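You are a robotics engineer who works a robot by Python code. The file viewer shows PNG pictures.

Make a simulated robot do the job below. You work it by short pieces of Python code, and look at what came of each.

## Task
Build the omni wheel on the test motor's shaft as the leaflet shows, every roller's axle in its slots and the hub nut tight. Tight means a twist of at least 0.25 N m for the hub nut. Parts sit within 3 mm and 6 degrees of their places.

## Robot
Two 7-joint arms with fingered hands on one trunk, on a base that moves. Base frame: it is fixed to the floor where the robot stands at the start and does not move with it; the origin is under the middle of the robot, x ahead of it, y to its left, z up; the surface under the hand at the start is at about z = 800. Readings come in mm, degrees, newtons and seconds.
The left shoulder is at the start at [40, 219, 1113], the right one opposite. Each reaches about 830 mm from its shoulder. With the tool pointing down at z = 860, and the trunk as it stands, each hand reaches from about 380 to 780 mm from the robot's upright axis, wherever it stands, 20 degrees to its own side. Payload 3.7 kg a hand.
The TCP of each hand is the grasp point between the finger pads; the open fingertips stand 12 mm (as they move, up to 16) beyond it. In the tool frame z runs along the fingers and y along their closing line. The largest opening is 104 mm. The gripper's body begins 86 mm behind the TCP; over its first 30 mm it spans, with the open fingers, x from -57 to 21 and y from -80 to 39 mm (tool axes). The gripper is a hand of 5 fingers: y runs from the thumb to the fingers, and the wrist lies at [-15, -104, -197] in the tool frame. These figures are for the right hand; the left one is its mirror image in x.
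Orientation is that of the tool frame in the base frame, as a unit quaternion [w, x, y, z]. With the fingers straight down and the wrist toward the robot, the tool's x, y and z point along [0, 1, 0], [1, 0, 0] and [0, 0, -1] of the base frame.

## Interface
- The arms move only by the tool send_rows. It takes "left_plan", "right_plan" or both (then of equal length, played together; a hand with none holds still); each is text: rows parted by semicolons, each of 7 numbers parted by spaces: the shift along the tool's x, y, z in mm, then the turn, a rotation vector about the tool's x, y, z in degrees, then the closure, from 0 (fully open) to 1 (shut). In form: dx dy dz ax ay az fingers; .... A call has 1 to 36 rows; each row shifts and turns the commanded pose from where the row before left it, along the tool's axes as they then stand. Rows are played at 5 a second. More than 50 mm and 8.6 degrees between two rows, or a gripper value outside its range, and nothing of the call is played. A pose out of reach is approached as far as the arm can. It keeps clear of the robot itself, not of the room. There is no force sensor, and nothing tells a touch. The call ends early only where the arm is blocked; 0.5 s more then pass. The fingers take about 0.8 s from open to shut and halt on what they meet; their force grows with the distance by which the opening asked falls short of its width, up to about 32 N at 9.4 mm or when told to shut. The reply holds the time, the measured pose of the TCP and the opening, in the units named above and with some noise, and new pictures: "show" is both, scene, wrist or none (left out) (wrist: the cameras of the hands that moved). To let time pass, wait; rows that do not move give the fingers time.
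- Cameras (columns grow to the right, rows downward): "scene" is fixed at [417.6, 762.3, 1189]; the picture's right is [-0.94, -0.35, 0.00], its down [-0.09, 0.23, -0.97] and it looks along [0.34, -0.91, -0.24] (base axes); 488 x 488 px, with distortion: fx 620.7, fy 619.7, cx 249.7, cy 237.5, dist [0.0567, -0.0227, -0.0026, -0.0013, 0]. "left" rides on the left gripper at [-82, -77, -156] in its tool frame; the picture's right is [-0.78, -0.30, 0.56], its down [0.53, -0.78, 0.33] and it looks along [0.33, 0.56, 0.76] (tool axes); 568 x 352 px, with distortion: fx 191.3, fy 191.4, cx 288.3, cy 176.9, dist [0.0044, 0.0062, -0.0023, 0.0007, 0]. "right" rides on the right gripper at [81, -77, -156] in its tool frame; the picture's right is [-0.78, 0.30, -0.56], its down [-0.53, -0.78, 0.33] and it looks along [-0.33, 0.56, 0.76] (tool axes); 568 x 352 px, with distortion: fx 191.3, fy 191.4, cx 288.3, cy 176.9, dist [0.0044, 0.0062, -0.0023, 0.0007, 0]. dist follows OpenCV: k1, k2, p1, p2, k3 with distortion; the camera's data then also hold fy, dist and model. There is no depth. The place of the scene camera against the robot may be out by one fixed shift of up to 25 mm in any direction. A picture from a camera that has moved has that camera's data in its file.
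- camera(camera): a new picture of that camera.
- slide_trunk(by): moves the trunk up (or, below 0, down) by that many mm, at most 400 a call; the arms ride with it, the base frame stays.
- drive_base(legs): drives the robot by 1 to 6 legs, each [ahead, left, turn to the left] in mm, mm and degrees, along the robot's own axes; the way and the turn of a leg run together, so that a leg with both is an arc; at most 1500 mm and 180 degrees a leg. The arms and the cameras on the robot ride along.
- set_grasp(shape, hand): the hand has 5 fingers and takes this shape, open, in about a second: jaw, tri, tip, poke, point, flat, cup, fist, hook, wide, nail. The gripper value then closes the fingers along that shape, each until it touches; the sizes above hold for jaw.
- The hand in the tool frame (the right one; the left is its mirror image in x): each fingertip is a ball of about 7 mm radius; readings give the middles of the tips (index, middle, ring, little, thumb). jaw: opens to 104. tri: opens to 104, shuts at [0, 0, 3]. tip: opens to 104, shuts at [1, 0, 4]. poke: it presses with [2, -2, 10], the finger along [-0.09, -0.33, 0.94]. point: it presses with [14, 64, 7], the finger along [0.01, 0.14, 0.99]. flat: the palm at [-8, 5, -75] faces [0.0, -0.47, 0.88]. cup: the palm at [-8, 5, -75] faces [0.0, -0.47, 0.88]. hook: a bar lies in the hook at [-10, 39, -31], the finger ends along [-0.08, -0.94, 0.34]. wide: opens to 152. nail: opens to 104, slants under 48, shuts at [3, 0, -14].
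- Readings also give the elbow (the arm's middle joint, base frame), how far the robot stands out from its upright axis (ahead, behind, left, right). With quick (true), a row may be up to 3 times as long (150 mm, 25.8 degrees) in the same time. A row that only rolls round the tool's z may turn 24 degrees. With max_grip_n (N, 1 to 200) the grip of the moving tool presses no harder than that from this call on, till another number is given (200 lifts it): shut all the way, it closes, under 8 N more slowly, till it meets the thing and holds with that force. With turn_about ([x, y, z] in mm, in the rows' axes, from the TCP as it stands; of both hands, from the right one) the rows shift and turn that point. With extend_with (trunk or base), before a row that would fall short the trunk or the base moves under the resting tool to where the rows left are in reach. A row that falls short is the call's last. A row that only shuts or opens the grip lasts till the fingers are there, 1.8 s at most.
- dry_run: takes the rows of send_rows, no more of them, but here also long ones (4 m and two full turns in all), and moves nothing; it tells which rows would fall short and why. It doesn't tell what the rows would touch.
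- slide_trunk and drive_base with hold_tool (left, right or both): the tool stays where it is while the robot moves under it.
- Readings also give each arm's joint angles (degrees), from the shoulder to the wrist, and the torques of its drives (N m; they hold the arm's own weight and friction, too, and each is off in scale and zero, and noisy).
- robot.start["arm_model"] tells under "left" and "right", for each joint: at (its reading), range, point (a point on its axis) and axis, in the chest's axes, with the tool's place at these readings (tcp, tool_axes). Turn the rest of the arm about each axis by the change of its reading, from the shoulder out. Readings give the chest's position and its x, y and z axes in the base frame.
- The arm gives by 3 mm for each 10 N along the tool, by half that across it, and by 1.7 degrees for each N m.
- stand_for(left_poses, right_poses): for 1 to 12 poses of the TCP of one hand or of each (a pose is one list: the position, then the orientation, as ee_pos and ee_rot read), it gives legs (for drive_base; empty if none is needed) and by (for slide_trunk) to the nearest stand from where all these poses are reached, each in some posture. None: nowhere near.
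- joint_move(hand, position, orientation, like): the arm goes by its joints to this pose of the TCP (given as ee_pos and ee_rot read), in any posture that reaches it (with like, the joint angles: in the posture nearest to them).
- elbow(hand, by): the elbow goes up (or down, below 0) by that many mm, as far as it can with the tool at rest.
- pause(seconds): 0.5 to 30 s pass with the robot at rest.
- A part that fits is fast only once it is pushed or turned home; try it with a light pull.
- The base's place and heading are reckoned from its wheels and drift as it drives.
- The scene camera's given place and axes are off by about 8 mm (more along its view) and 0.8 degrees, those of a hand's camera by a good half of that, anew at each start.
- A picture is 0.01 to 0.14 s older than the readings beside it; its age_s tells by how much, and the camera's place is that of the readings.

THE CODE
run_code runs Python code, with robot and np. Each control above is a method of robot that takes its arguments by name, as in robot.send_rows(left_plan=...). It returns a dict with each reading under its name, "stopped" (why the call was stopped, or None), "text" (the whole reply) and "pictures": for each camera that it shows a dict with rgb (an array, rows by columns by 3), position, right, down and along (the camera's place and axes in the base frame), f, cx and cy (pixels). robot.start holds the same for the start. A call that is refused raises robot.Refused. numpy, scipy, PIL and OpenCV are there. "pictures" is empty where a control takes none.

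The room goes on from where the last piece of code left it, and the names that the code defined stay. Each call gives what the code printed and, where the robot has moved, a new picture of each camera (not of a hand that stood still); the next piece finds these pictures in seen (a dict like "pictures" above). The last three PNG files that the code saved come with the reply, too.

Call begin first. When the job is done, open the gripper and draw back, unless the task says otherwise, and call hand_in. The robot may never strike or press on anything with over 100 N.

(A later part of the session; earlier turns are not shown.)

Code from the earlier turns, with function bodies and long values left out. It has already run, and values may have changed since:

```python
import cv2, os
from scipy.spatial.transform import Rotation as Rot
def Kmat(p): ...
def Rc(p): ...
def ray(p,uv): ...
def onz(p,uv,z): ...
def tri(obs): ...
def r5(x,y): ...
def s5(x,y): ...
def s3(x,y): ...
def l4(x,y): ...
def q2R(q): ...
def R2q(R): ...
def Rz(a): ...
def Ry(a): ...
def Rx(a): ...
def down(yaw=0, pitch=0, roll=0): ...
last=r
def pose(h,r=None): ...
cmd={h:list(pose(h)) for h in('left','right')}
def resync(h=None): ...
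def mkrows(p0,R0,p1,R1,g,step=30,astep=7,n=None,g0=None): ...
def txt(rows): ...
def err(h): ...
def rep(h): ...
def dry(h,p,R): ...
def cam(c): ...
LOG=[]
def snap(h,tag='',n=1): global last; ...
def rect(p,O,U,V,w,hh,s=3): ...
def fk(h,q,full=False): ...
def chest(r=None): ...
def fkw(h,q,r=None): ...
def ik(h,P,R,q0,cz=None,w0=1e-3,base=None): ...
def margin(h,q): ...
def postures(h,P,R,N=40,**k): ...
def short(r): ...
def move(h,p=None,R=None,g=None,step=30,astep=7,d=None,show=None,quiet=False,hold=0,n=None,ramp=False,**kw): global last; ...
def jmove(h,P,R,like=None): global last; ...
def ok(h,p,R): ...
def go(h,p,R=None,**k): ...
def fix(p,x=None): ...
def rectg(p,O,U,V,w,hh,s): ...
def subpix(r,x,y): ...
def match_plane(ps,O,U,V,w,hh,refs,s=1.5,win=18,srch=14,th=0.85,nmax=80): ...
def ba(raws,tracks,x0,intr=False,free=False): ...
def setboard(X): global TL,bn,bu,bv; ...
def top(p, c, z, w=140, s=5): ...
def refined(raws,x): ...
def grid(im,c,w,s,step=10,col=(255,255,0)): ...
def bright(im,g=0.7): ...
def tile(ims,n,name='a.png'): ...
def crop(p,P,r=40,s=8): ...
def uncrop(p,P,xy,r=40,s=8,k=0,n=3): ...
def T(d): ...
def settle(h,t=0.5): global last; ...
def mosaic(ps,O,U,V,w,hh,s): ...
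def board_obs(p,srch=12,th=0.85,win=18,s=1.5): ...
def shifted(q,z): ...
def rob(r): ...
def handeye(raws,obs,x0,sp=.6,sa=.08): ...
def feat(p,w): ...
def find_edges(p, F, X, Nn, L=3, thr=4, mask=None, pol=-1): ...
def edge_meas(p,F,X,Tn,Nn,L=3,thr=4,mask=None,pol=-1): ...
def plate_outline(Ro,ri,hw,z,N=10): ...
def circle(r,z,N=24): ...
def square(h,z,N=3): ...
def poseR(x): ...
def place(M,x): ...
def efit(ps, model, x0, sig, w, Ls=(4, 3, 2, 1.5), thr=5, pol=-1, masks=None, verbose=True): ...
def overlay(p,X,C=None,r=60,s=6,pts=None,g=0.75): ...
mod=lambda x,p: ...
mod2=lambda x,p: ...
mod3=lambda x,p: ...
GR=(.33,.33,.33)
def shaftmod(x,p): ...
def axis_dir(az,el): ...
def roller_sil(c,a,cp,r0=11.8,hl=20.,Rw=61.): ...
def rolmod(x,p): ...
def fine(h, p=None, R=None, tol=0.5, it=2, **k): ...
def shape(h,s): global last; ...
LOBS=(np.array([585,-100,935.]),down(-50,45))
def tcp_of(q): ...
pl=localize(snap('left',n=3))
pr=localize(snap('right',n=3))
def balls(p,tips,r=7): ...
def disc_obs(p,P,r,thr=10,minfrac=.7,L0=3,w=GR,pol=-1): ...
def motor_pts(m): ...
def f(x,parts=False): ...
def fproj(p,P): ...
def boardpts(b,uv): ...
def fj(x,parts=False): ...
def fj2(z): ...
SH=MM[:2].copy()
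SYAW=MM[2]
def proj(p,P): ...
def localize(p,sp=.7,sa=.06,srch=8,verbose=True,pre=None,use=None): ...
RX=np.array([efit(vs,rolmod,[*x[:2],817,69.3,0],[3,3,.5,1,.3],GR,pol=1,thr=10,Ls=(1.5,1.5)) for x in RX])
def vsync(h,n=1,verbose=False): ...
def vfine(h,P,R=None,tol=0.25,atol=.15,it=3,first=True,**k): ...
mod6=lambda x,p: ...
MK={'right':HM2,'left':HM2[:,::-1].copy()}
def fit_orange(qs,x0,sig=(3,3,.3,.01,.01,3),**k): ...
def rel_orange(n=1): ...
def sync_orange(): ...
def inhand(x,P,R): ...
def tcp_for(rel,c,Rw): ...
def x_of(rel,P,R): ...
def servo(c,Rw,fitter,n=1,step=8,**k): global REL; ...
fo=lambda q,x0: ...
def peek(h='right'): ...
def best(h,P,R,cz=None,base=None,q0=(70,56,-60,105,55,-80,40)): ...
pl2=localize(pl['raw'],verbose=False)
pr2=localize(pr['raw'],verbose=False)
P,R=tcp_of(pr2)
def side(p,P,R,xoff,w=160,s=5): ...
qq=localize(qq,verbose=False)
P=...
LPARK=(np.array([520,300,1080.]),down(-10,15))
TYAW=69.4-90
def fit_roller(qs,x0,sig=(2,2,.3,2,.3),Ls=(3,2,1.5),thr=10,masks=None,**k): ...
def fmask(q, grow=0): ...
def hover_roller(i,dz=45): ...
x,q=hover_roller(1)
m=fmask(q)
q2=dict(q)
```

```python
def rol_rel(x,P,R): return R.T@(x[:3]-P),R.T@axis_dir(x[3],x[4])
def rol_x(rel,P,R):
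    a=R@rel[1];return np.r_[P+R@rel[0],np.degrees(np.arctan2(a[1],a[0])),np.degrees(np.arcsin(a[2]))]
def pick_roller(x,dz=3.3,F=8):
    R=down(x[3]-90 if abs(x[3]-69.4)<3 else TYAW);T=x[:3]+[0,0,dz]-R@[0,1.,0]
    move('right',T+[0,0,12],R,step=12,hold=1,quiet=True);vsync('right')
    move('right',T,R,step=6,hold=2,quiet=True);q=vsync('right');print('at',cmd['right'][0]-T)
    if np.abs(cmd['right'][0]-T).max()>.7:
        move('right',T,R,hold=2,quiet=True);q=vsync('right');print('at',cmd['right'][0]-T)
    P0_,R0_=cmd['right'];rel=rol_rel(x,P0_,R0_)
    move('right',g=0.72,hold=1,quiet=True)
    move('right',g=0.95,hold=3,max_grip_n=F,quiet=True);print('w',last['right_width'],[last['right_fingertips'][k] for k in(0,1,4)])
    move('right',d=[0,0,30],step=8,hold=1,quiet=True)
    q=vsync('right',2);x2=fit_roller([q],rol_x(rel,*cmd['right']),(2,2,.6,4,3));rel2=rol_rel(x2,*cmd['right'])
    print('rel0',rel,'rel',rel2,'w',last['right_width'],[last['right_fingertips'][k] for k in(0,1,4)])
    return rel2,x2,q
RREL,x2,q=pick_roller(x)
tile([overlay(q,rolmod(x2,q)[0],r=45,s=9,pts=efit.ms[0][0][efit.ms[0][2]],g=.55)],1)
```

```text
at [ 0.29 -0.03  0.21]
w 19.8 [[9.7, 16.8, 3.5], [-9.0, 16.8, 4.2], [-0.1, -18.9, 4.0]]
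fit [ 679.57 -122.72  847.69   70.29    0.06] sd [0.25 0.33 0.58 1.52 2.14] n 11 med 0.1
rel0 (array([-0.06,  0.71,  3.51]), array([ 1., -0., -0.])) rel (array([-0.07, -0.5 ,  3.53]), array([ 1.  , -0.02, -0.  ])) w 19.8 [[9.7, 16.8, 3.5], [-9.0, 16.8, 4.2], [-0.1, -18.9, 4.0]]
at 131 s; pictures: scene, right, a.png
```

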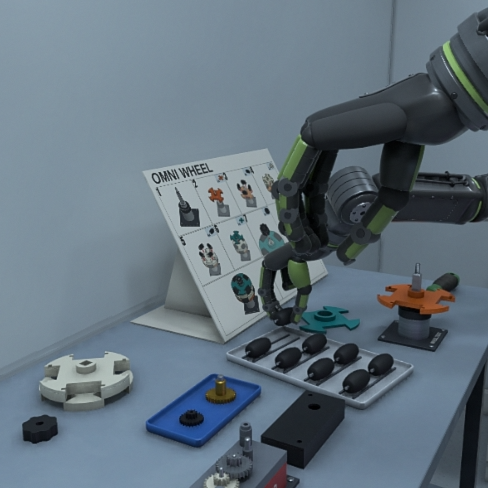

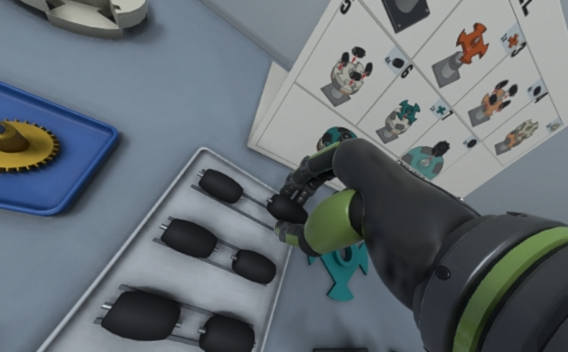

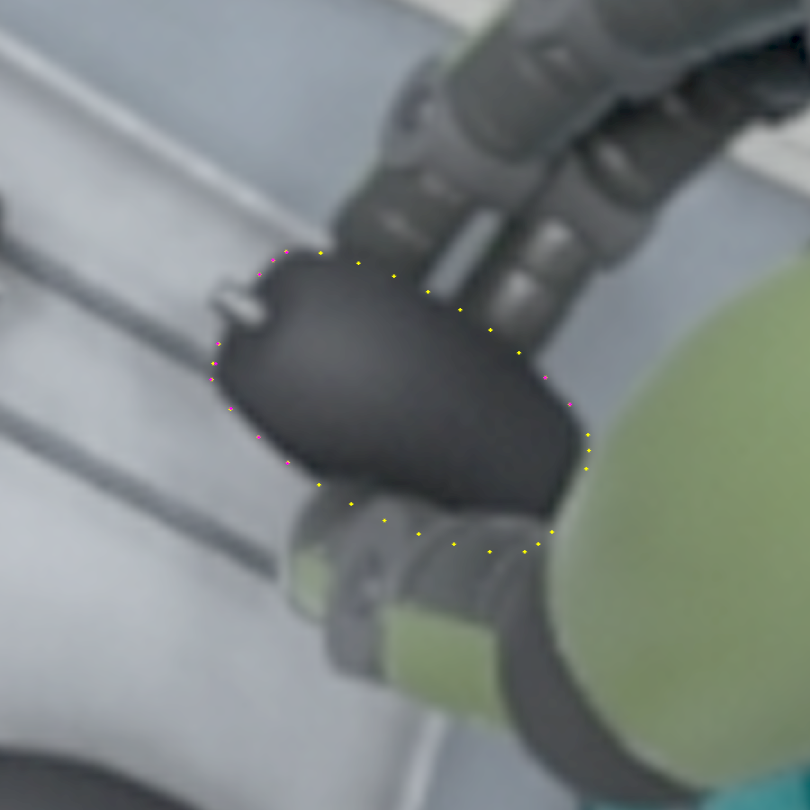

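```python
RS=49.2
def pocket(phi,z): 
    a=np.radians(phi);return np.r_[SH+RS*np.array([np.cos(a),np.sin(a)]),z]
def roller_tcp(rel,phi,z,yaw,pitch,off=(0,0)):
    R=down(yaw,pitch);a=R@rel[1];t=Rz(phi)@[0,1.,0];t=t*np.sign(t@a)
    v=np.cross(a,t);R=Rot.from_rotvec(v).as_matrix()@R
    return pocket(phi,z)+Rz(phi)@[off[0],off[1],0]-R@rel[0],R
def slotpts(phi,z):
    c=np.r_[SH,z];A=[]
    for sg in(-1,1):
        for (r,t) in[(RS-2.3,21.5),(RS-2.3,24),(RS-2.3,26.5),(RS,26.5),(RS+2.3,26.5),(RS+2.3,24),(RS+2.3,21.5)]: A.append(c+Rz(phi)@[r,sg*t,0])
    return np.array(A)
def axlepts(x): 
    a=axis_dir(x[3],x[4]);return np.array([x[:3]+a*s for s in(-25,-22.5,-20,20,22.5,25)])
def rol_report(x,phi):
    d=Rz(phi).T@(x[:3]-pocket(phi,0));da=(x[3]-phi-90+90)%180-90
    print('   radial %.2f tang %.2f z %.2f yaw %.2f el %.2f'%(d[0],d[1],d[2],da,x[4]));return d,da
phi=SYAW
move('right',[640,-160,965],step=25,quiet=True)
Pt,Rt=roller_tcp(RREL,phi,950,phi,-22);go('right',Pt,Rt,astep=5,step=25,quiet=True)
Pt,Rt=roller_tcp(RREL,phi,892,phi,-22);go('right',Pt,Rt,step=15,hold=1)
go('left',[560,0,1030],down(-35,30),quiet=True);go('left',LOBS[0]+[-5,15,0],LOBS[1],hold=2)
q=vsync('right',2,True);ql=localize(snap('left',n=2))
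x=fit_roller([q],rol_x(RREL,*cmd['right']),(1,1,.6,3,3));rol_report(x,phi)
x=fit_roller([q,ql],rol_x(RREL,*cmd['right']),(1,1,1,3,3));rol_report(x,phi)
tile([overlay(p,np.vstack([rolmod(x,p)[0],axlepts(x),slotpts(phi,870)]),C=pocket(phi,880),r=r_,s=360/r_,g=.6) for p,r_ in((q,45),(ql,60))],2)
```

```text
right pos [ 544.5 -234.   895.7] err [ 1.1  -2.19  0.62] [0.01 0.23 0.09] w 18.0 q [70.4, 38.5, -57.6, 84.4, 60.3, -98.0, 46.6] t 135.4  
left pos [580.7 -85.2 935.8] err [ 0.7 -0.2  0.8] [-0.11 -0.16  0.03] w 10.9 q [65.6, 26.8, -76.7, 94.1, 16.0, -17.8, 52.9] t 140.7  
loc right 41 [] [-0.96 -0.11  0.72 -0.    0.02  0.09] (np.float64(0.03), np.float64(0.05))
  tcp [ 544.28 -235.07  894.94] d [ 0.88 -3.25 -0.14] [0.02 0.15 0.12]
loc left 63 [0] [ 0.23  0.02 -0.04  0.05 -0.03 -0.04] (np.float64(0.04), np.float64(0.01))
fit [ 542.82 -234.91  891.85   80.25    1.64] sd [0.24 0.26 0.58 1.15 2.74] n 7 med 0.12
   radial 1.75 tang -3.08 z 891.85 yaw 0.12 el 1.64
fit [ 542.77 -234.75  892.31   80.08    1.4 ] sd [0.2  0.19 0.16 1.09 0.83] n 16 med 0.06
   radial 1.67 tang -2.93 z 892.31 yaw -0.05 el 1.40
at 141 s; pictures: scene, right, left, a.png
```

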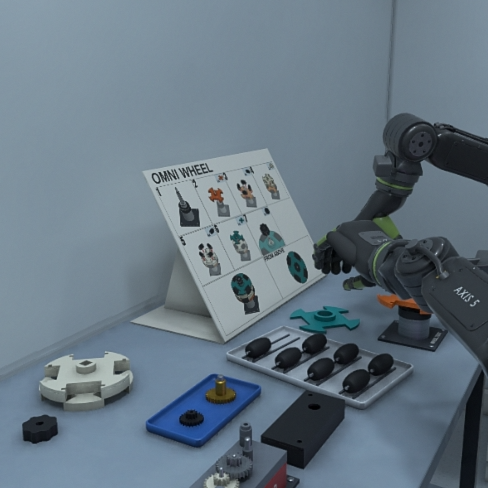

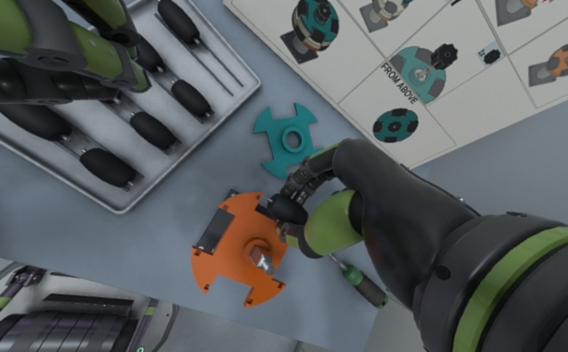

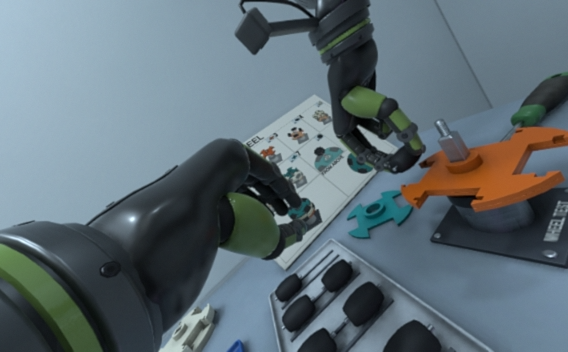

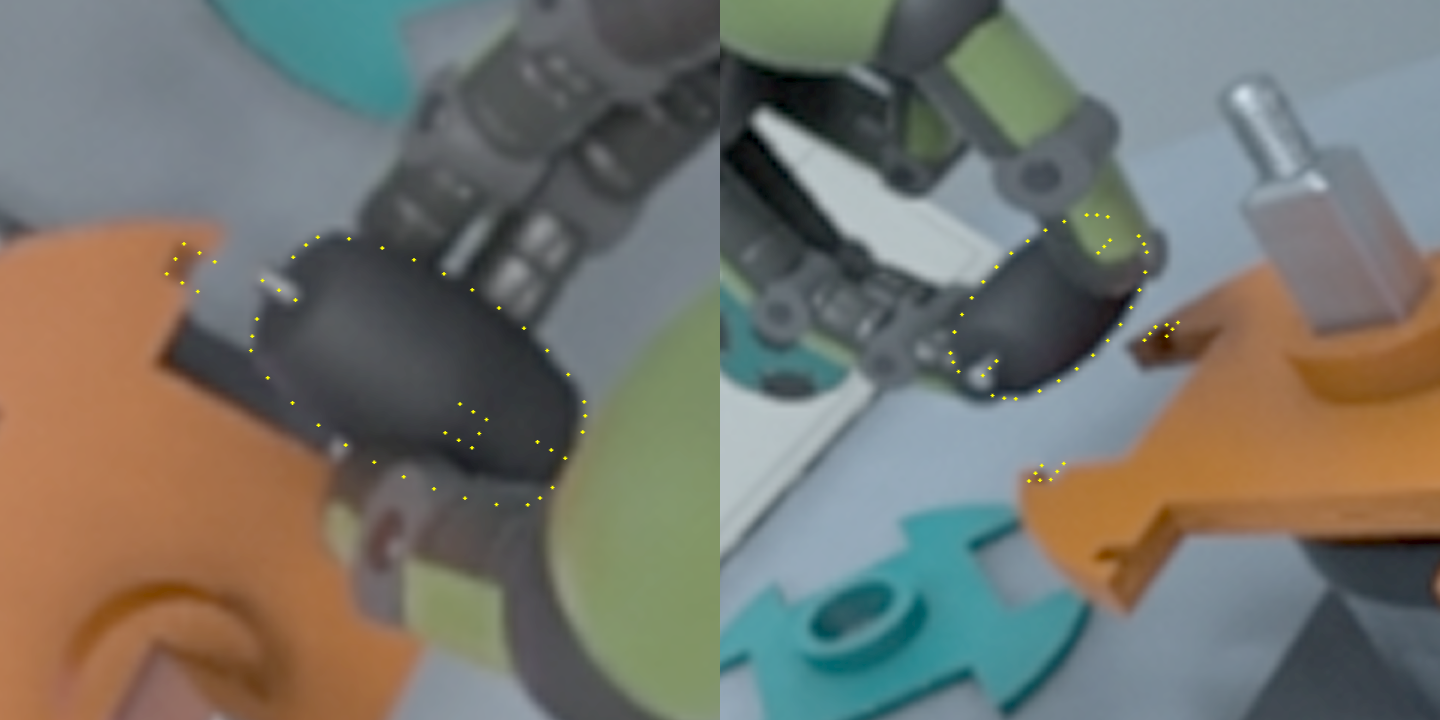

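```python
XS=np.r_[SH,870.0,0,0,SYAW]
def fit_wheel(q):
    m=fmask(q,1)
    return efit([q],mod6,XS,(1,1,.3,.2,.2,.7),(1,0,0),masks=[m],Ls=(2,1.5),verbose=False)
def rol_meas(phi0,fitw=None,n=1,sig=(.7,.7,.4,2,2)):
    # returns roller offset from its pocket (as the wheel is seen in this picture)
    global RREL
    q=vsync('right',n);xw=(fitw or fit_wheel)(q);nw=efit.ms[0][2].sum()
    x=fit_roller([q],rol_x(RREL,*cmd['right']),sig,Ls=(2,1.5),verbose=False);nr=efit.ms[0][2].sum();RREL=rol_rel(x,*cmd['right'])
    phi=phi0+xw[5]-SYAW;Rw=Rz(phi);d=Rw.T@(x[:3]-np.r_[xw[:2],0])-[RS,0,0];da=(x[3]-phi)%180-90
    print('  rad %.2f tan %.2f z %.2f yaw %.1f el %.1f | wheel %s n %d %d %d| rel %s w %.1f tq %s'%(d[0],d[1],d[2],da,x[4],xw[[0,1,2,5]]-[*SH,0,SYAW],nw,nr,q['nl'],RREL[0],last['right_width'],last['right_joint torques'][0:3:2]))
    return dict(q=q,x=x,xw=xw,d=d,da=da,phi=phi)
def rol_step(m,z,gain=1.,rot=True):
    Rw=Rz(m['phi']);d=m['d'];c=m['x'][:3];ct=c+Rw@[-d[0]*gain,-d[1]*gain,z-d[2]]
    P,R=cmd['right'];a=axis_dir(*m['x'][3:5]);t=Rw@[0,1.,0];t=t*np.sign(t@a);v=np.cross(a,t)
    R2=Rot.from_rotvec(v*.7).as_matrix()@R if (rot and np.linalg.norm(v)>np.radians(.8)) else R
    move('right',ct-R2@RREL[0],R2,step=4,astep=2,hold=2,quiet=True)
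RREL=rol_rel(x,*cmd['right'])
m=rol_meas(phi)
rol_step(m,883);m=rol_meas(phi)
rol_step(m,876);m=rol_meas(phi)
ql=localize(snap('left',n=2))
def view_rol(m,ql=None,z=870,name='a.png'):
    L=[(m['q'],45)]+([(ql,55)] if ql is not None else [])
    tile([overlay(p,np.vstack([rolmod(m['x'],p)[0],axlepts(m['x']),slotpts(m['phi'],z)]),C=pocket(m['phi'],z+4),r=r_,s=360/r_,g=.6)[:715,:715] for p,r_ in L],len(L),name)
view_rol(m,ql)
```

```text
rad 1.64 tan -3.54 z 892.31 yaw -0.2 el 2.0 | wheel [  0.22   0.54 870.24   0.05] n 83 7 41| rel [ 0.06 -0.35  2.99] w 21.3 tq [16.84, 5.77]
  rad 0.04 tan 1.97 z 883.60 yaw -0.7 el 1.6 | wheel [ -0.01   0.4  870.66   0.07] n 70 7 42| rel [-0.02 -0.63  3.13] w 20.1 tq [17.05, 5.71]
  rad -1.66 tan 0.15 z 876.07 yaw 1.7 el -0.2 | wheel [  0.08   0.35 870.27   0.05] n 70 8 39| rel [ 0.41 -1.21  3.37] w 20.1 tq [17.19, 5.49]
loc left 62 [0] [ 0.45  0.06  0.06  0.05  0.   -0.06] (np.float64(0.06), np.float64(0.01))
at 144 s; pictures: scene, right, a.png
```

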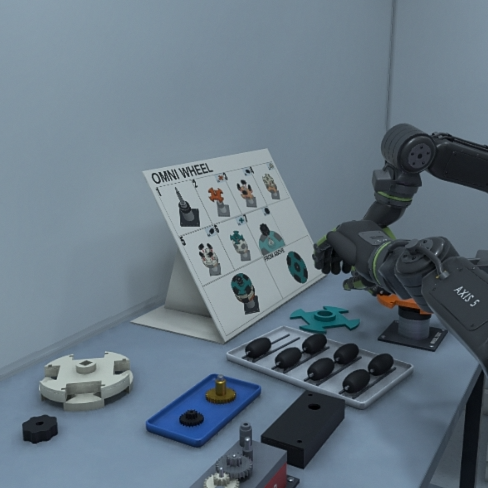

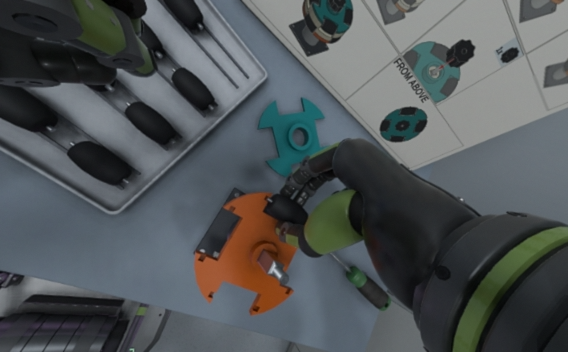

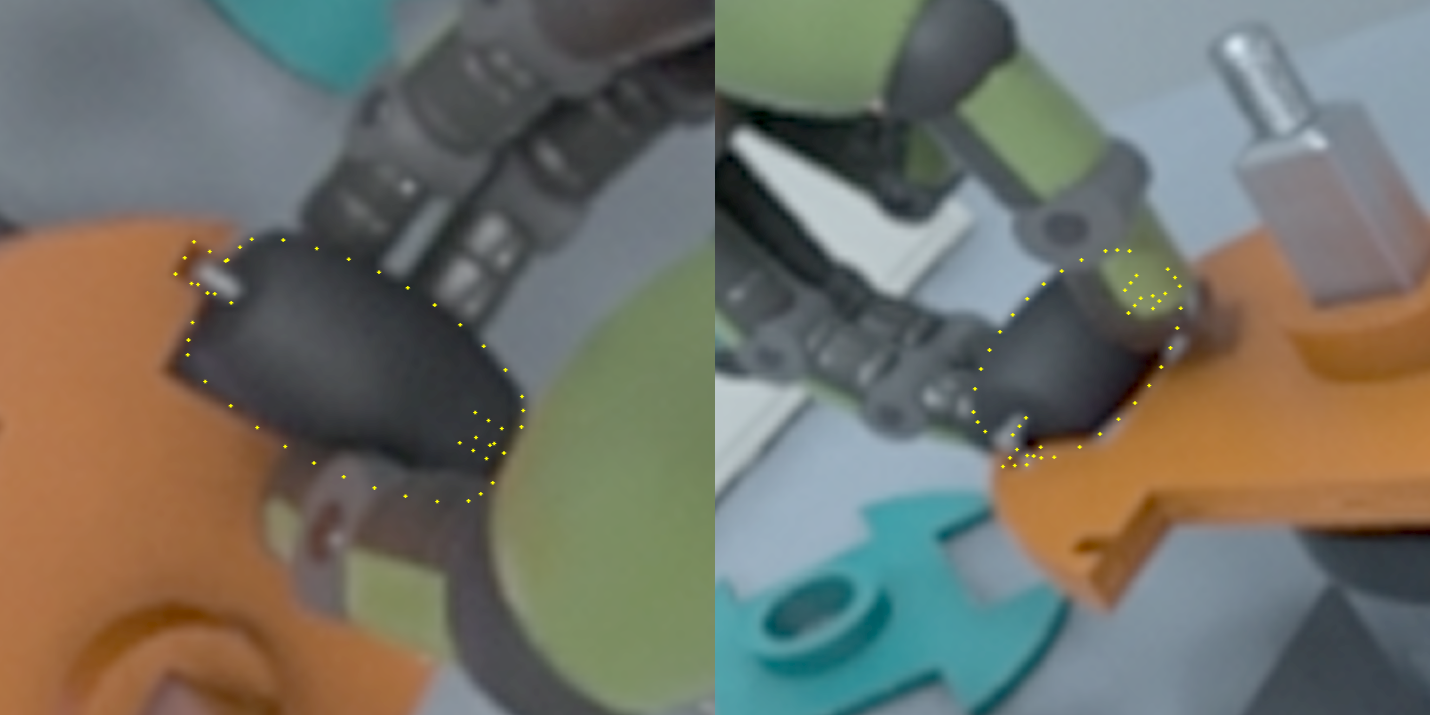

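```python
RREL=(np.array([0.0,-0.4,3.1]),np.array([1,-0.012,-0.015]));RREL=(RREL[0],RREL[1]/np.linalg.norm(RREL[1]))
def rol_meas(phi0,fitw=None,n=1):
    q=vsync('right',n);xw=(fitw or fit_wheel)(q);nw=efit.ms[0][2].sum()
    x=rol_x(RREL,*cmd['right'])
    phi=phi0+xw[5]-SYAW;Rw=Rz(phi);d=Rw.T@(x[:3]-np.r_[xw[:2],0])-[RS,0,0];da=(x[3]-phi)%180-90
    print('  rad %.2f tan %.2f z %.2f yaw %.1f el %.1f | wheel %s n %d %d| w %.1f tq %s'%(d[0],d[1],d[2],da,x[4],xw[[0,1,2,5]]-[*SH,0,SYAW],nw,q['nl'],last['right_width'],last['right_joint torques'][0:3:2]))
    return dict(q=q,x=x,xw=xw,d=d,da=da,phi=phi)
m=rol_meas(phi)
rol_step(m,873,.7);m=rol_meas(phi)
ql=localize(snap('left',n=2));view_rol(m,ql)
```

```text
rad -0.77 tan -0.25 z 876.02 yaw -0.0 el -1.8 | wheel [  0.04   0.35 870.19   0.03] n 72 39| w 20.1 tq [17.19, 5.49]
  rad -0.17 tan 0.34 z 872.52 yaw -0.1 el -0.7 | wheel [  0.29   0.24 870.41   0.16] n 70 37| w 20.1 tq [16.6, 5.77]
loc left 62 [0] [ 0.48  0.05  0.02  0.06  0.01 -0.06] (np.float64(0.05), np.float64(0.01))
at 144 s; pictures: scene, right, a.png
```

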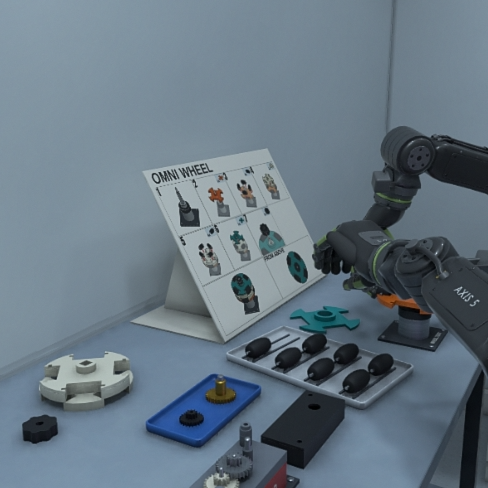

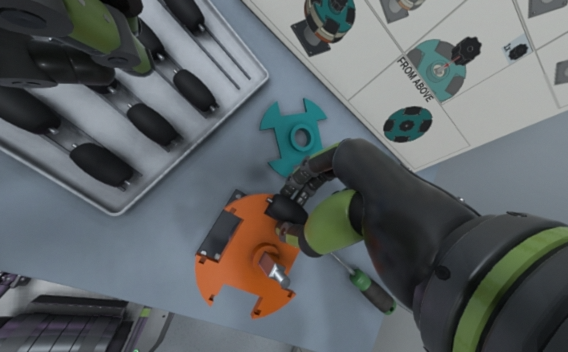

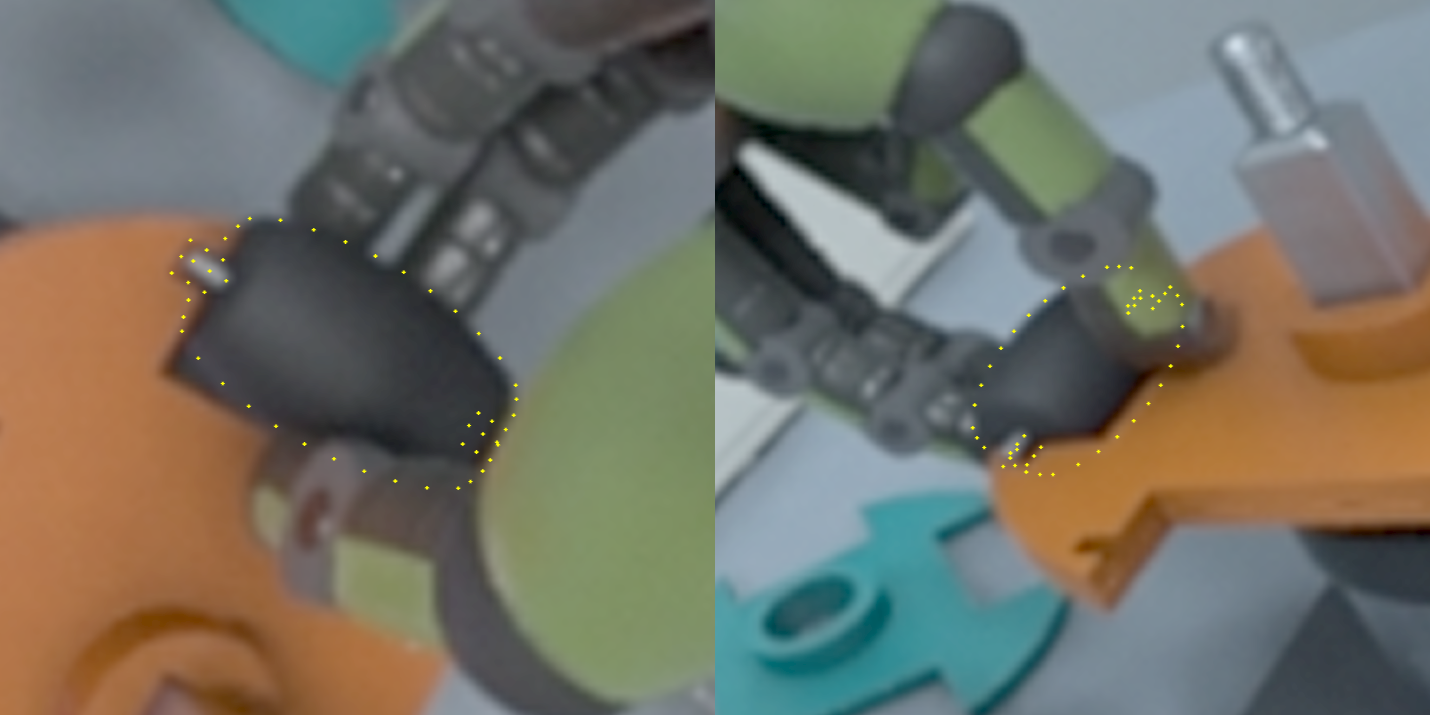

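```python
rol_step(m,870,.5);m=rol_meas(phi)
ql=localize(snap('left',n=2));view_rol(m,ql,name='b.png')
def release(g=0.68,up=45):
    move('right',g=0.74,hold=2,quiet=True)
    move('right',g=g,hold=1,quiet=True)
    R=cmd['right'][1]
    move('right',d=-R[:,2]*20,step=7,quiet=True)
    move('right',d=[0,0,up],step=15,hold=1,quiet=True)
if m['d'][2]<871.3 and abs(m['d'][0])<1.2:
    release()
    q=vsync('right',2);ql=localize(snap('left',n=2))
    x=fit_roller([q,ql],[*pocket(phi,868),phi+90,0],(1,1,1.5,3,3),Ls=(2,1.5));rol_report(x,phi)
    view_rol(dict(q=q,x=np.r_[pocket(phi,868),phi+90,0],phi=phi),ql)
```

```text
rad -0.35 tan 0.28 z 870.25 yaw -0.1 el -0.7 | wheel [  0.34   0.32 870.34   0.12] n 68 37| w 20.1 tq [16.57, 5.47]
loc left 62 [0] [ 0.5   0.18 -0.05  0.07  0.01 -0.06] (np.float64(0.05), np.float64(0.02))
loc left 57 [0] [ 0.41  0.02  0.01  0.05 -0.01 -0.04] (np.float64(0.05), np.float64(0.01))
fit [ 541.02 -230.96  867.76   80.15    0.75] sd [0.09 0.18 0.13 0.47 0.68] n 45 med 0.15
   radial -0.70 tang 0.51 z 867.76 yaw 0.02 el 0.75
at 149 s; pictures: scene, right, b.png, a.png
```

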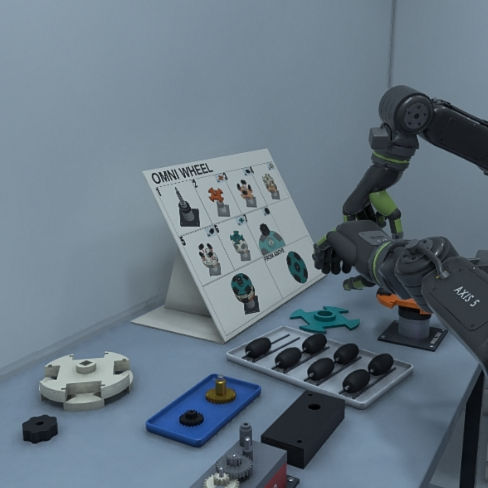

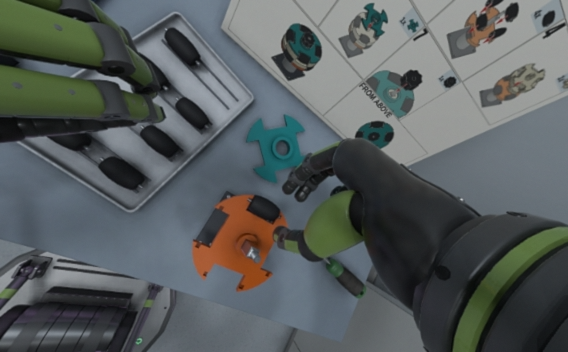

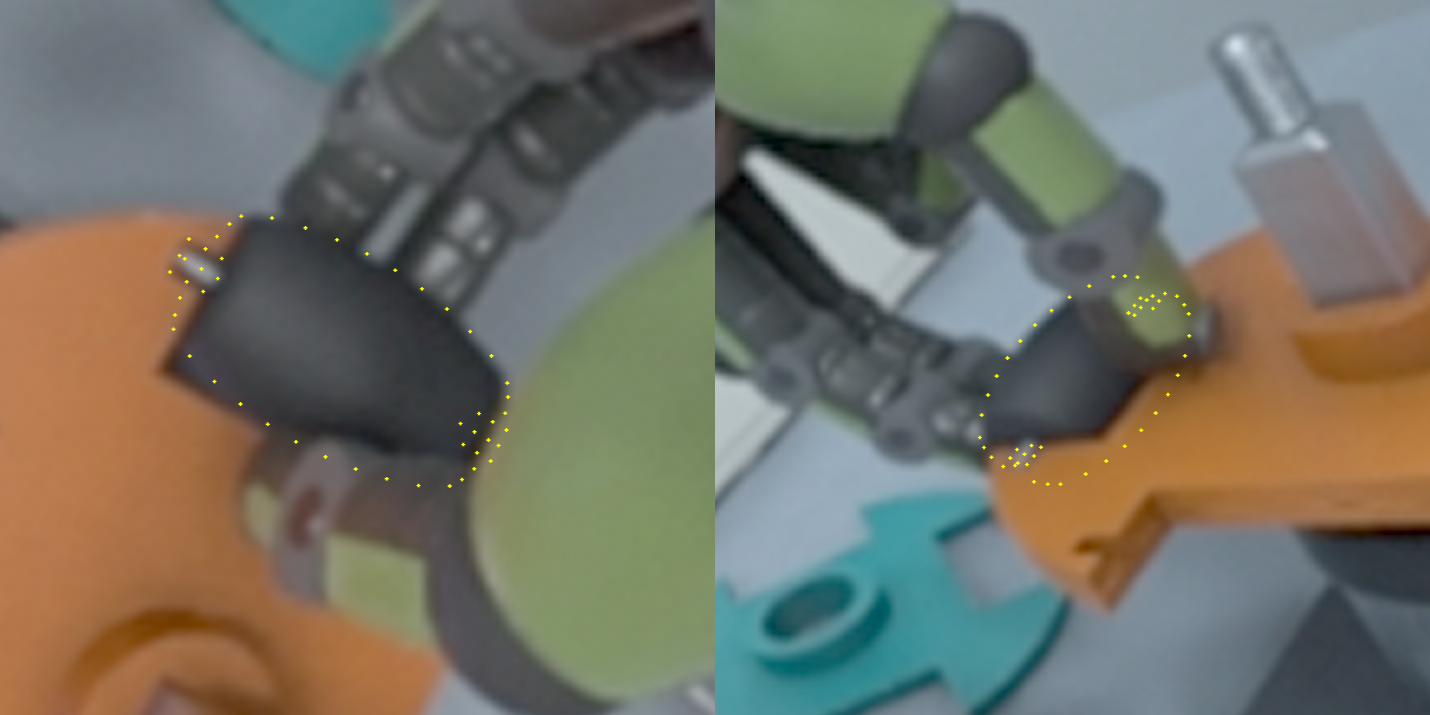

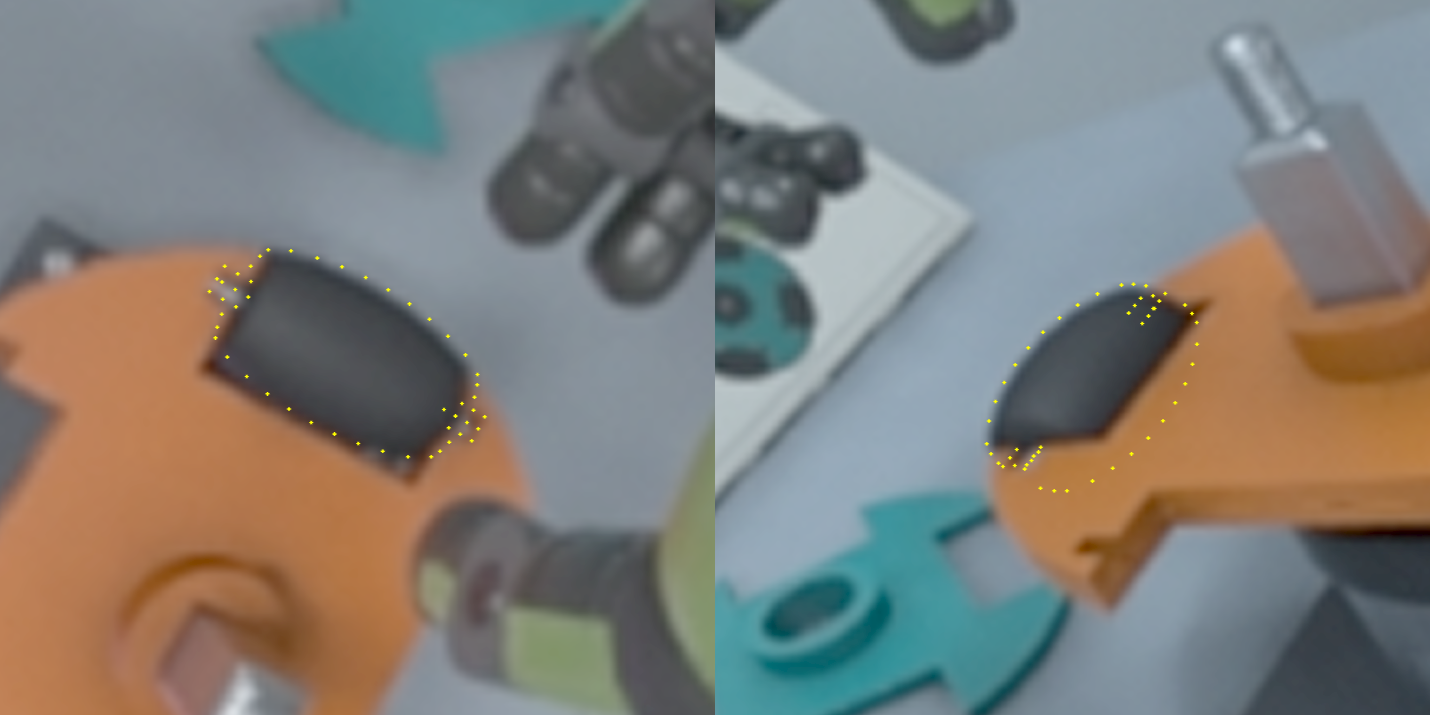

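```python
go('left',[560,40,1030],down(-35,30),quiet=True);go('left',*LPARK,quiet=True)
WZ=870.3
def fit_wheel(q):
    m=fmask(q,1)
    for c in PLACED:
        pts=np.vstack([roller_sil(c[:3],axis_dir(c[3],0),q['position'],13.5,21)[0]]);cv2.fillConvexPoly(m,cv2.convexHull(np.round(proj(q,pts)).astype(np.int32)),0)
    return efit([q],mod6,XS,(1.2,1.2,.4 if q['nl']>20 else .8,.15,.15,.7),(1,0,0),masks=[m],Ls=(3,2,1.5),verbose=False)
PLACED=[np.r_[pocket(SYAW,867.8),SYAW+90]]
def rol_meas(phi0,fitw=None,n=1):
    q=vsync('right',n);xw=(fitw or fit_wheel)(q);nw=efit.ms[0][2].sum()
    x=rol_x(RREL,*cmd['right'])
    phi=phi0+xw[5]-SYAW;Rw=Rz(phi);d=Rw.T@(x[:3]-np.r_[xw[:2],xw[2]-WZ])-[RS,0,0];da=(x[3]-phi)%180-90
    print('  rad %.2f tan %.2f z %.2f yaw %.1f el %.1f | wheel %s n %d %d| w %.1f tq %s'%(d[0],d[1],d[2],da,x[4],xw[[0,1,2,5]]-[*SH,0,SYAW],nw,q['nl'],last['right_width'],last['right_joint torques'][0:3:2]))
    return dict(q=q,x=x,xw=xw,d=d,da=da,phi=phi,nw=nw)
def slotpts(phi,z,c=None):
    c=np.r_[SH,z] if c is None else c;A=[]
    for sg in(-1,1):
        for (r,t) in[(RS-2.3,21.5),(RS-2.3,24),(RS-2.3,26.5),(RS,26.5),(RS+2.3,26.5),(RS+2.3,24),(RS+2.3,21.5)]: A.append(c+Rz(phi)@[r,sg*t,0])
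    return np.array(A)
def ov_rol(m,r=45,s=6): 
    p=m['q'];return overlay(p,np.vstack([rolmod(m['x'],p)[0],axlepts(m['x']),slotpts(m['phi'],0,m['xw'][:3])]),C=m['x'][:3],r=r,s=s,g=.6)
CUR={'yaw':SYAW,'pitch':-22}
def swing(P,yaw,pitch,step=35,astep=8):
    p0=cmd['right'][0].copy();y0,t0=CUR['yaw'],CUR['pitch'];n=int(max(1,np.ceil(abs(yaw-y0)/70)))
    for k in range(1,n+1):
        f=k/n;go('right',p0+(np.array(P)-p0)*f,down(y0+(yaw-y0)*f,t0+(pitch-t0)*f),step=step,astep=astep,quiet=True)
    CUR.update(yaw=yaw,pitch=pitch)
def fetch(i):
    c=RX[i][:3]
    if cmd['right'][0][2]<965: move('right',[*cmd['right'][0][:2],970],quiet=True)
    move('right',g=0.64,quiet=True,max_grip_n=200)
    swing([560,-190,980],TYAW,0)
    x,q=hover_roller(i)
    assert np.abs(x[:2]-c[:2]).max()<2.5 and efit.ms[0][2].sum()>=12,'roller moved'
    rel,x2,q=pick_roller(x)
    im=overlay(q,np.vstack([rolmod(x2,q)[0],axlepts(x2)]),C=x2[:3],r=45,s=6,g=.6)
    move('right',[*(cmd['right'][0][:2]-[15,0]),975],step=25,quiet=True)
    return rel,im
def deliver(phi,yaw,pitch,z0,fitw=None):
    Pt,Rt=roller_tcp(RREL,phi,975,yaw,pitch);swing(Pt,yaw,pitch)
    Pt,Rt=roller_tcp(RREL,phi,z0+45,yaw,pitch);go('right',Pt,Rt,step=15,hold=2,quiet=True);vsync('right')
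    Pt,Rt=roller_tcp(RREL,phi,z0+22,yaw,pitch);go('right',Pt,Rt,step=10,hold=2)
    m=rol_meas(phi,fitw);rol_step(m,z0+13,.7);m=rol_meas(phi,fitw)
    for k in range(2):
        if np.abs(m['d'][:2]).max()<1: break
        rol_step(m,z0+12-k,.7);m=rol_meas(phi,fitw)
    return m
RREL,im=fetch(0)
phi=SYAW+90;m=deliver(phi,phi,-22,870)
tile([im,ov_rol(m)],2)
```

```text
loc right 66 [] [ 0.53 -1.09 -0.    0.07  0.04 -0.03] (np.float64(0.04), np.float64(0.11))
  tcp [704.26 -60.87 860.78] d [-0.27  1.07 -0.79] [-0.01 -0.19  0.34]
fit [703.79 -61.47 816.7   69.8    0.02] sd [0.13 0.18 0.29 0.55 0.3 ] n 21 med 0.1
at [-0.06 -0.9  -0.23]
at [-0.32  0.42  0.22]
w 22.3 [[7.2, 18.2, 3.8], [-7.8, 16.7, 3.8], [1.4, -18.2, 2.9]]
fit [703.71 -60.79 847.05  71.14   0.95] sd [0.25 0.32 0.58 1.51 2.11] n 12 med 0.06
rel0 (array([-0.29,  1.46,  3.52]), array([ 1.,  0., -0.])) rel (array([-0.01,  0.69,  3.48]), array([ 1.  , -0.02, -0.02])) w 22.6 [[7.2, 18.2, 3.8], [-7.8, 16.7, 3.8], [0.6, -17.6, 2.3]]
right pos [ 501.9 -173.6  896.1] err [0.29 0.41 0.62] [-0.02 -0.06  0.05] w 20.8 q [69.4, 34.8, -57.9, 88.4, 79.0, -95.2, -32.5] t 178.7  
  rad -0.50 tan 0.46 z 892.36 yaw -0.1 el 0.1 | wheel [  0.38  -0.38 870.14   0.31] n 61 1| w 20.8 tq [16.45, 5.68]
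  rad -1.03 tan 0.97 z 884.08 yaw -0.0 el 0.0 | wheel [  0.17  -0.41 870.21   0.27] n 60 1| w 20.8 tq [16.05, 5.88]
  rad -0.17 tan 0.18 z 881.87 yaw -0.0 el 0.0 | wheel [  0.    -0.16 870.86   0.26] n 57 1| w 20.8 tq [16.28, 5.92]
at 181 s; pictures: scene, right, left, a.png
```

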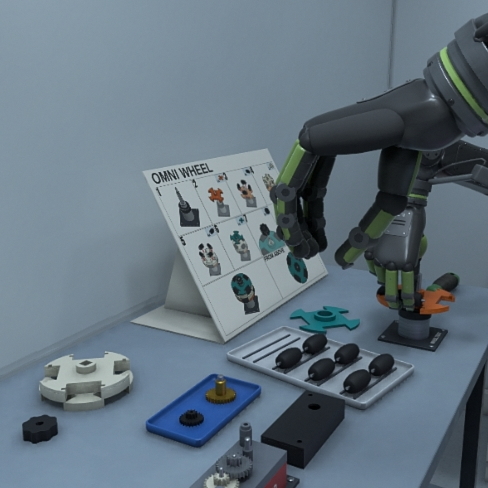

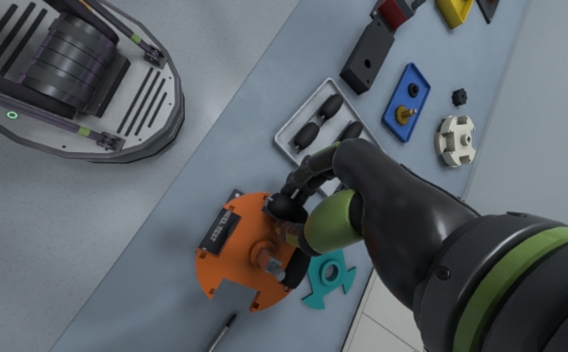

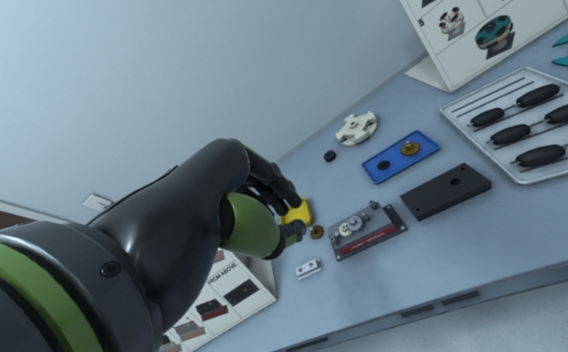

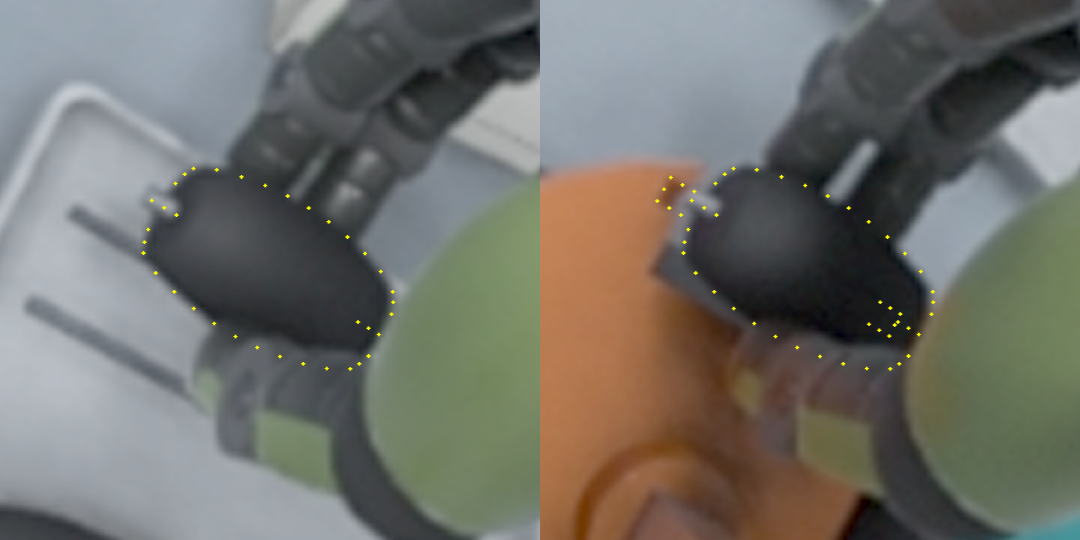

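```python
def seat(m,phi,z0,fitw=None,zs=(6,2.7,0.2)):
    for z in zs:
        rol_step(m,z0+z,.6,rot=False);m=rol_meas(phi,fitw)
        if z<3 and z>1 and np.abs(m['d'][:2]).max()>.9:
            rol_step(m,z0+z,.7,rot=False);m=rol_meas(phi,fitw)
    im=ov_rol(m)
    if not(m['d'][2]<z0+1.5 and abs(m['d'][0])<1.2):
        tile([im],1);raise RuntimeError('not seated')
    release()
    q=vsync('right',2);xw=(fitw or fit_wheel)(q)
    c=xw[:3]+Rz(m['phi'])@[RS,0,-2.5];x=np.r_[c,m['phi']+90,0]
    return [im,ov_rol(dict(q=q,x=x,xw=xw,phi=m['phi']))]
ims=seat(m,phi,870);tile(ims,2);PLACED.append(np.r_[pocket(phi,867.8),phi+90])
```

```text
rad 0.52 tan 0.37 z 875.83 yaw -0.0 el -0.0 | wheel [ -0.06  -0.35 870.71   0.27] n 61 1| w 20.8 tq [16.5, 5.82]
  rad -0.37 tan -0.42 z 871.94 yaw 0.0 el -0.0 | wheel [ -0.23   0.25 871.11   0.08] n 60 1| w 20.8 tq [16.12, 5.89]
  rad 0.21 tan -0.26 z 869.42 yaw 0.2 el -0.0 | wheel [  0.16   0.05 869.9    0.1 ] n 62 1| w 20.9 tq [15.48, 4.99]
at 188 s; pictures: scene, right, a.png
```

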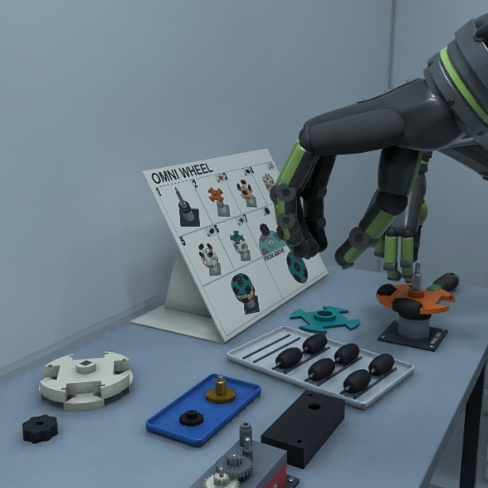

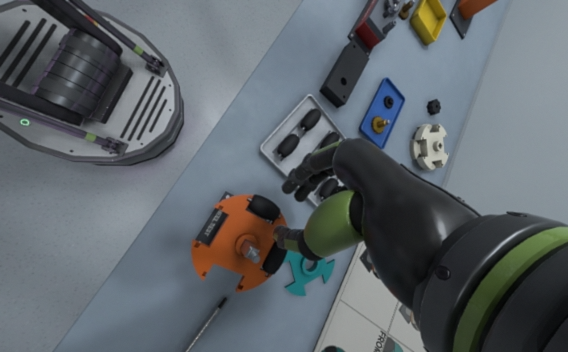

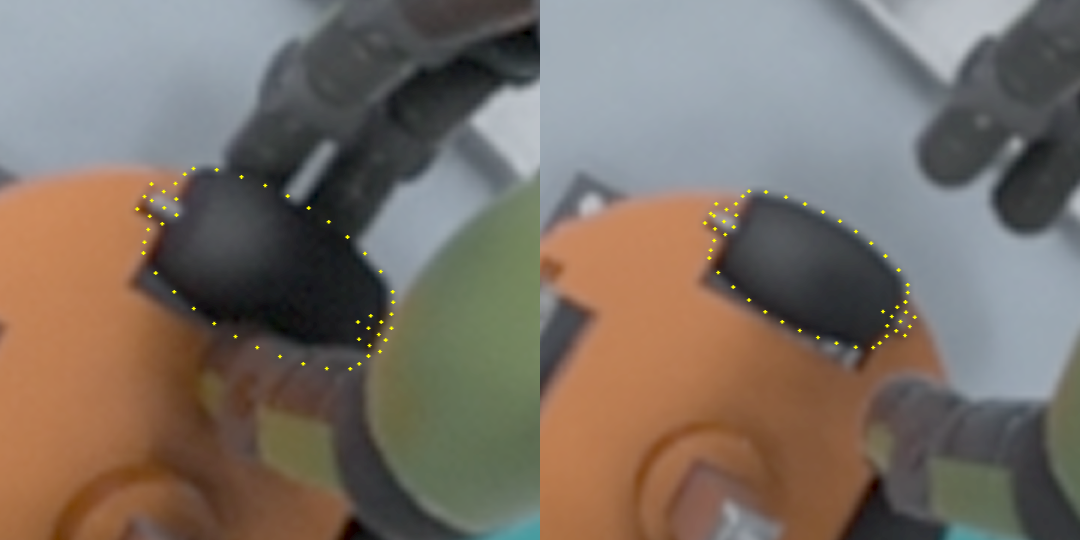

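```python
RREL,im=fetch(3)
phi=SYAW+180;m=deliver(phi,phi,-22,870)
tile([im,ov_rol(m)],2)
```

```text
loc right 82 [] [-0.27  0.07 -1.13  0.05 -0.03 -0.04] (np.float64(0.03), np.float64(0.05))
  tcp [ 629.7  -101.76  860.94] d [ 0.68  2.47 -0.46] [-0.28  0.04  0.06]
fit [ 627.61 -103.43  816.65   70.03    0.03] sd [0.13 0.19 0.29 0.54 0.3 ] n 20 med 0.13
at [ 0.36 -1.88 -0.4 ]
at [-1.3   0.18  0.72]
w 23.8 [[8.5, 18.9, 3.7], [-8.1, 19.2, 4.0], [0.7, -16.8, 2.6]]
fit [ 627.49 -102.42  846.03   69.49    2.65] sd [0.27 0.33 0.58 1.66 2.28] n 10 med 0.04
rel0 (array([0.26, 2.28, 4.02]), array([ 1., -0.,  0.])) rel (array([0.55, 1.38, 4.12]), array([ 1.  ,  0.01, -0.04])) w 23.4 [[8.5, 18.9, 3.7], [-8.1, 18.2, 4.8], [0.7, -16.8, 2.6]]
right pos [ 446.  -211.9  897.5] err [1.53 2.39 1.15] [ 0.07 -0.17  0.37] w 23.8 q [90.8, 45.7, -90.2, 99.0, 104.6, -95.3, -118.2] t 212.6  
  rad -2.46 tan -2.76 z 890.11 yaw -0.7 el -0.1 | wheel [ -0.23  -0.32 871.42   0.99] n 42 0| w 23.8 tq [14.84, 6.06]
  rad 1.00 tan 1.01 z 886.49 yaw 0.4 el 0.0 | wheel [  0.42   0.38 870.16  -0.07] n 38 1| w 23.8 tq [14.43, 6.06]
  rad 0.75 tan 0.05 z 880.44 yaw 0.2 el -0.1 | wheel [  1.83  -0.29 870.21   0.16] n 38 0| w 23.8 tq [15.05, 5.97]
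at 214 s; pictures: scene, right, a.png
```

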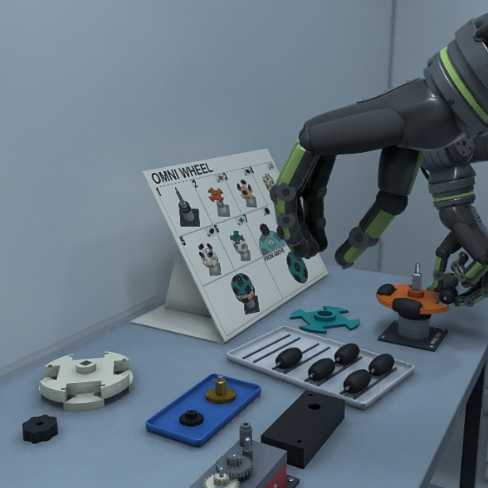

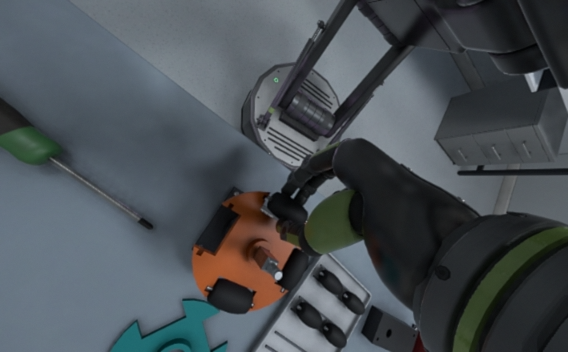

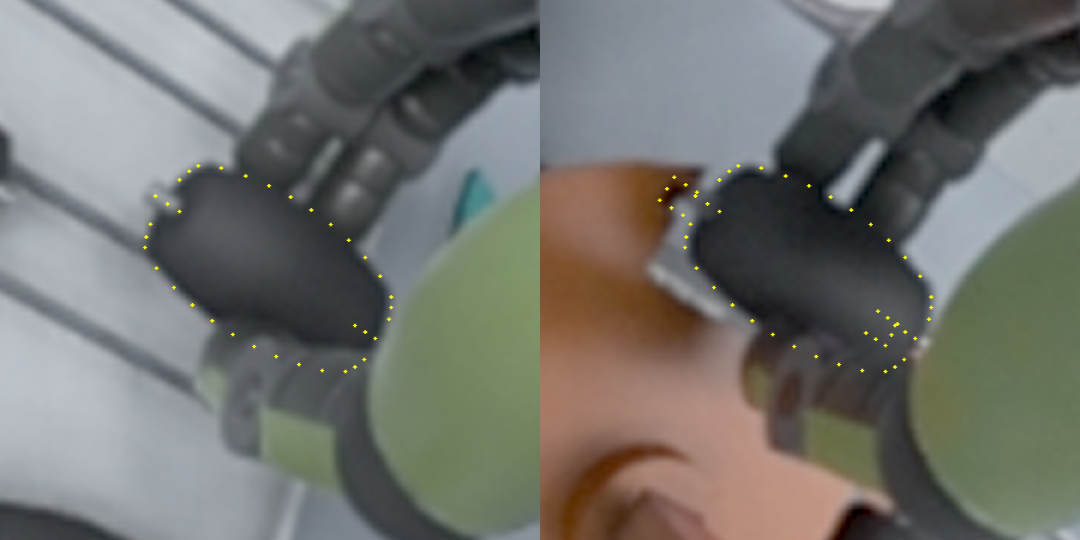

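```python
def sil_model(A,th):
    def f(x,p):
        X,T_,N_=place(A,x);R=poseR(x);v=p['position']-X;vis=(v*N_).sum(1)>0
        X=X-np.outer(vis*th,R[:,2]);return X,T_,N_
    return f
modS=sil_model(plate_outline(60.5,35.5,21.5,0),8.)
def wheel_mask(q):
    m=fmask(q,1)
    for c in PLACED+[np.r_[rol_x(RREL,*cmd['right'])]]*HOLD:
        pts=roller_sil(c[:3],axis_dir(c[3],0),q['position'],13.5,21)[0];cv2.fillConvexPoly(m,cv2.convexHull(np.round(proj(q,pts)).astype(np.int32)),0)
    return m
HOLD=True
def fit_wheel(q):
    return efit([q],modS,XS,(1.2,1.2,.4 if q['nl']>20 else .8,.15,.15,.7),(1,0,-1),masks=[wheel_mask(q)],Ls=(3,2,1.5),thr=15,verbose=False)
m=rol_meas(phi,n=2);ms=efit.ms[0]
x=fit_roller([m['q']],m['x'],(.7,.7,.4,2,2),Ls=(1.5,1.5));print(rol_rel(x,*cmd['right']),RREL)
tile([overlay(m['q'],modS(m['xw'],m['q'])[0],r=75,s=6,pts=ms[0][ms[2]]),overlay(m['q'],np.vstack([rolmod(x,m['q'])[0],axlepts(x)]),r=37.5,s=12,pts=efit.ms[0][0][efit.ms[0][2]],g=.55)],2)
```

```text
rad 1.34 tan 1.06 z 882.47 yaw 0.5 el -0.1 | wheel [  2.55   0.34 868.18  -0.14] n 46 0| w 23.8 tq [15.05, 5.97]
fit [ 445.83 -214.61  880.41  -98.76    0.39] sd [0.18 0.18 0.39 1.1  1.81] n 10 med 0.02
(array([0.08, 1.34, 4.08]), array([ 1.  , -0.01, -0.05])) (array([0.55, 1.38, 4.12]), array([ 1.  ,  0.01, -0.04]))
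at 214 s; pictures: a.png
```

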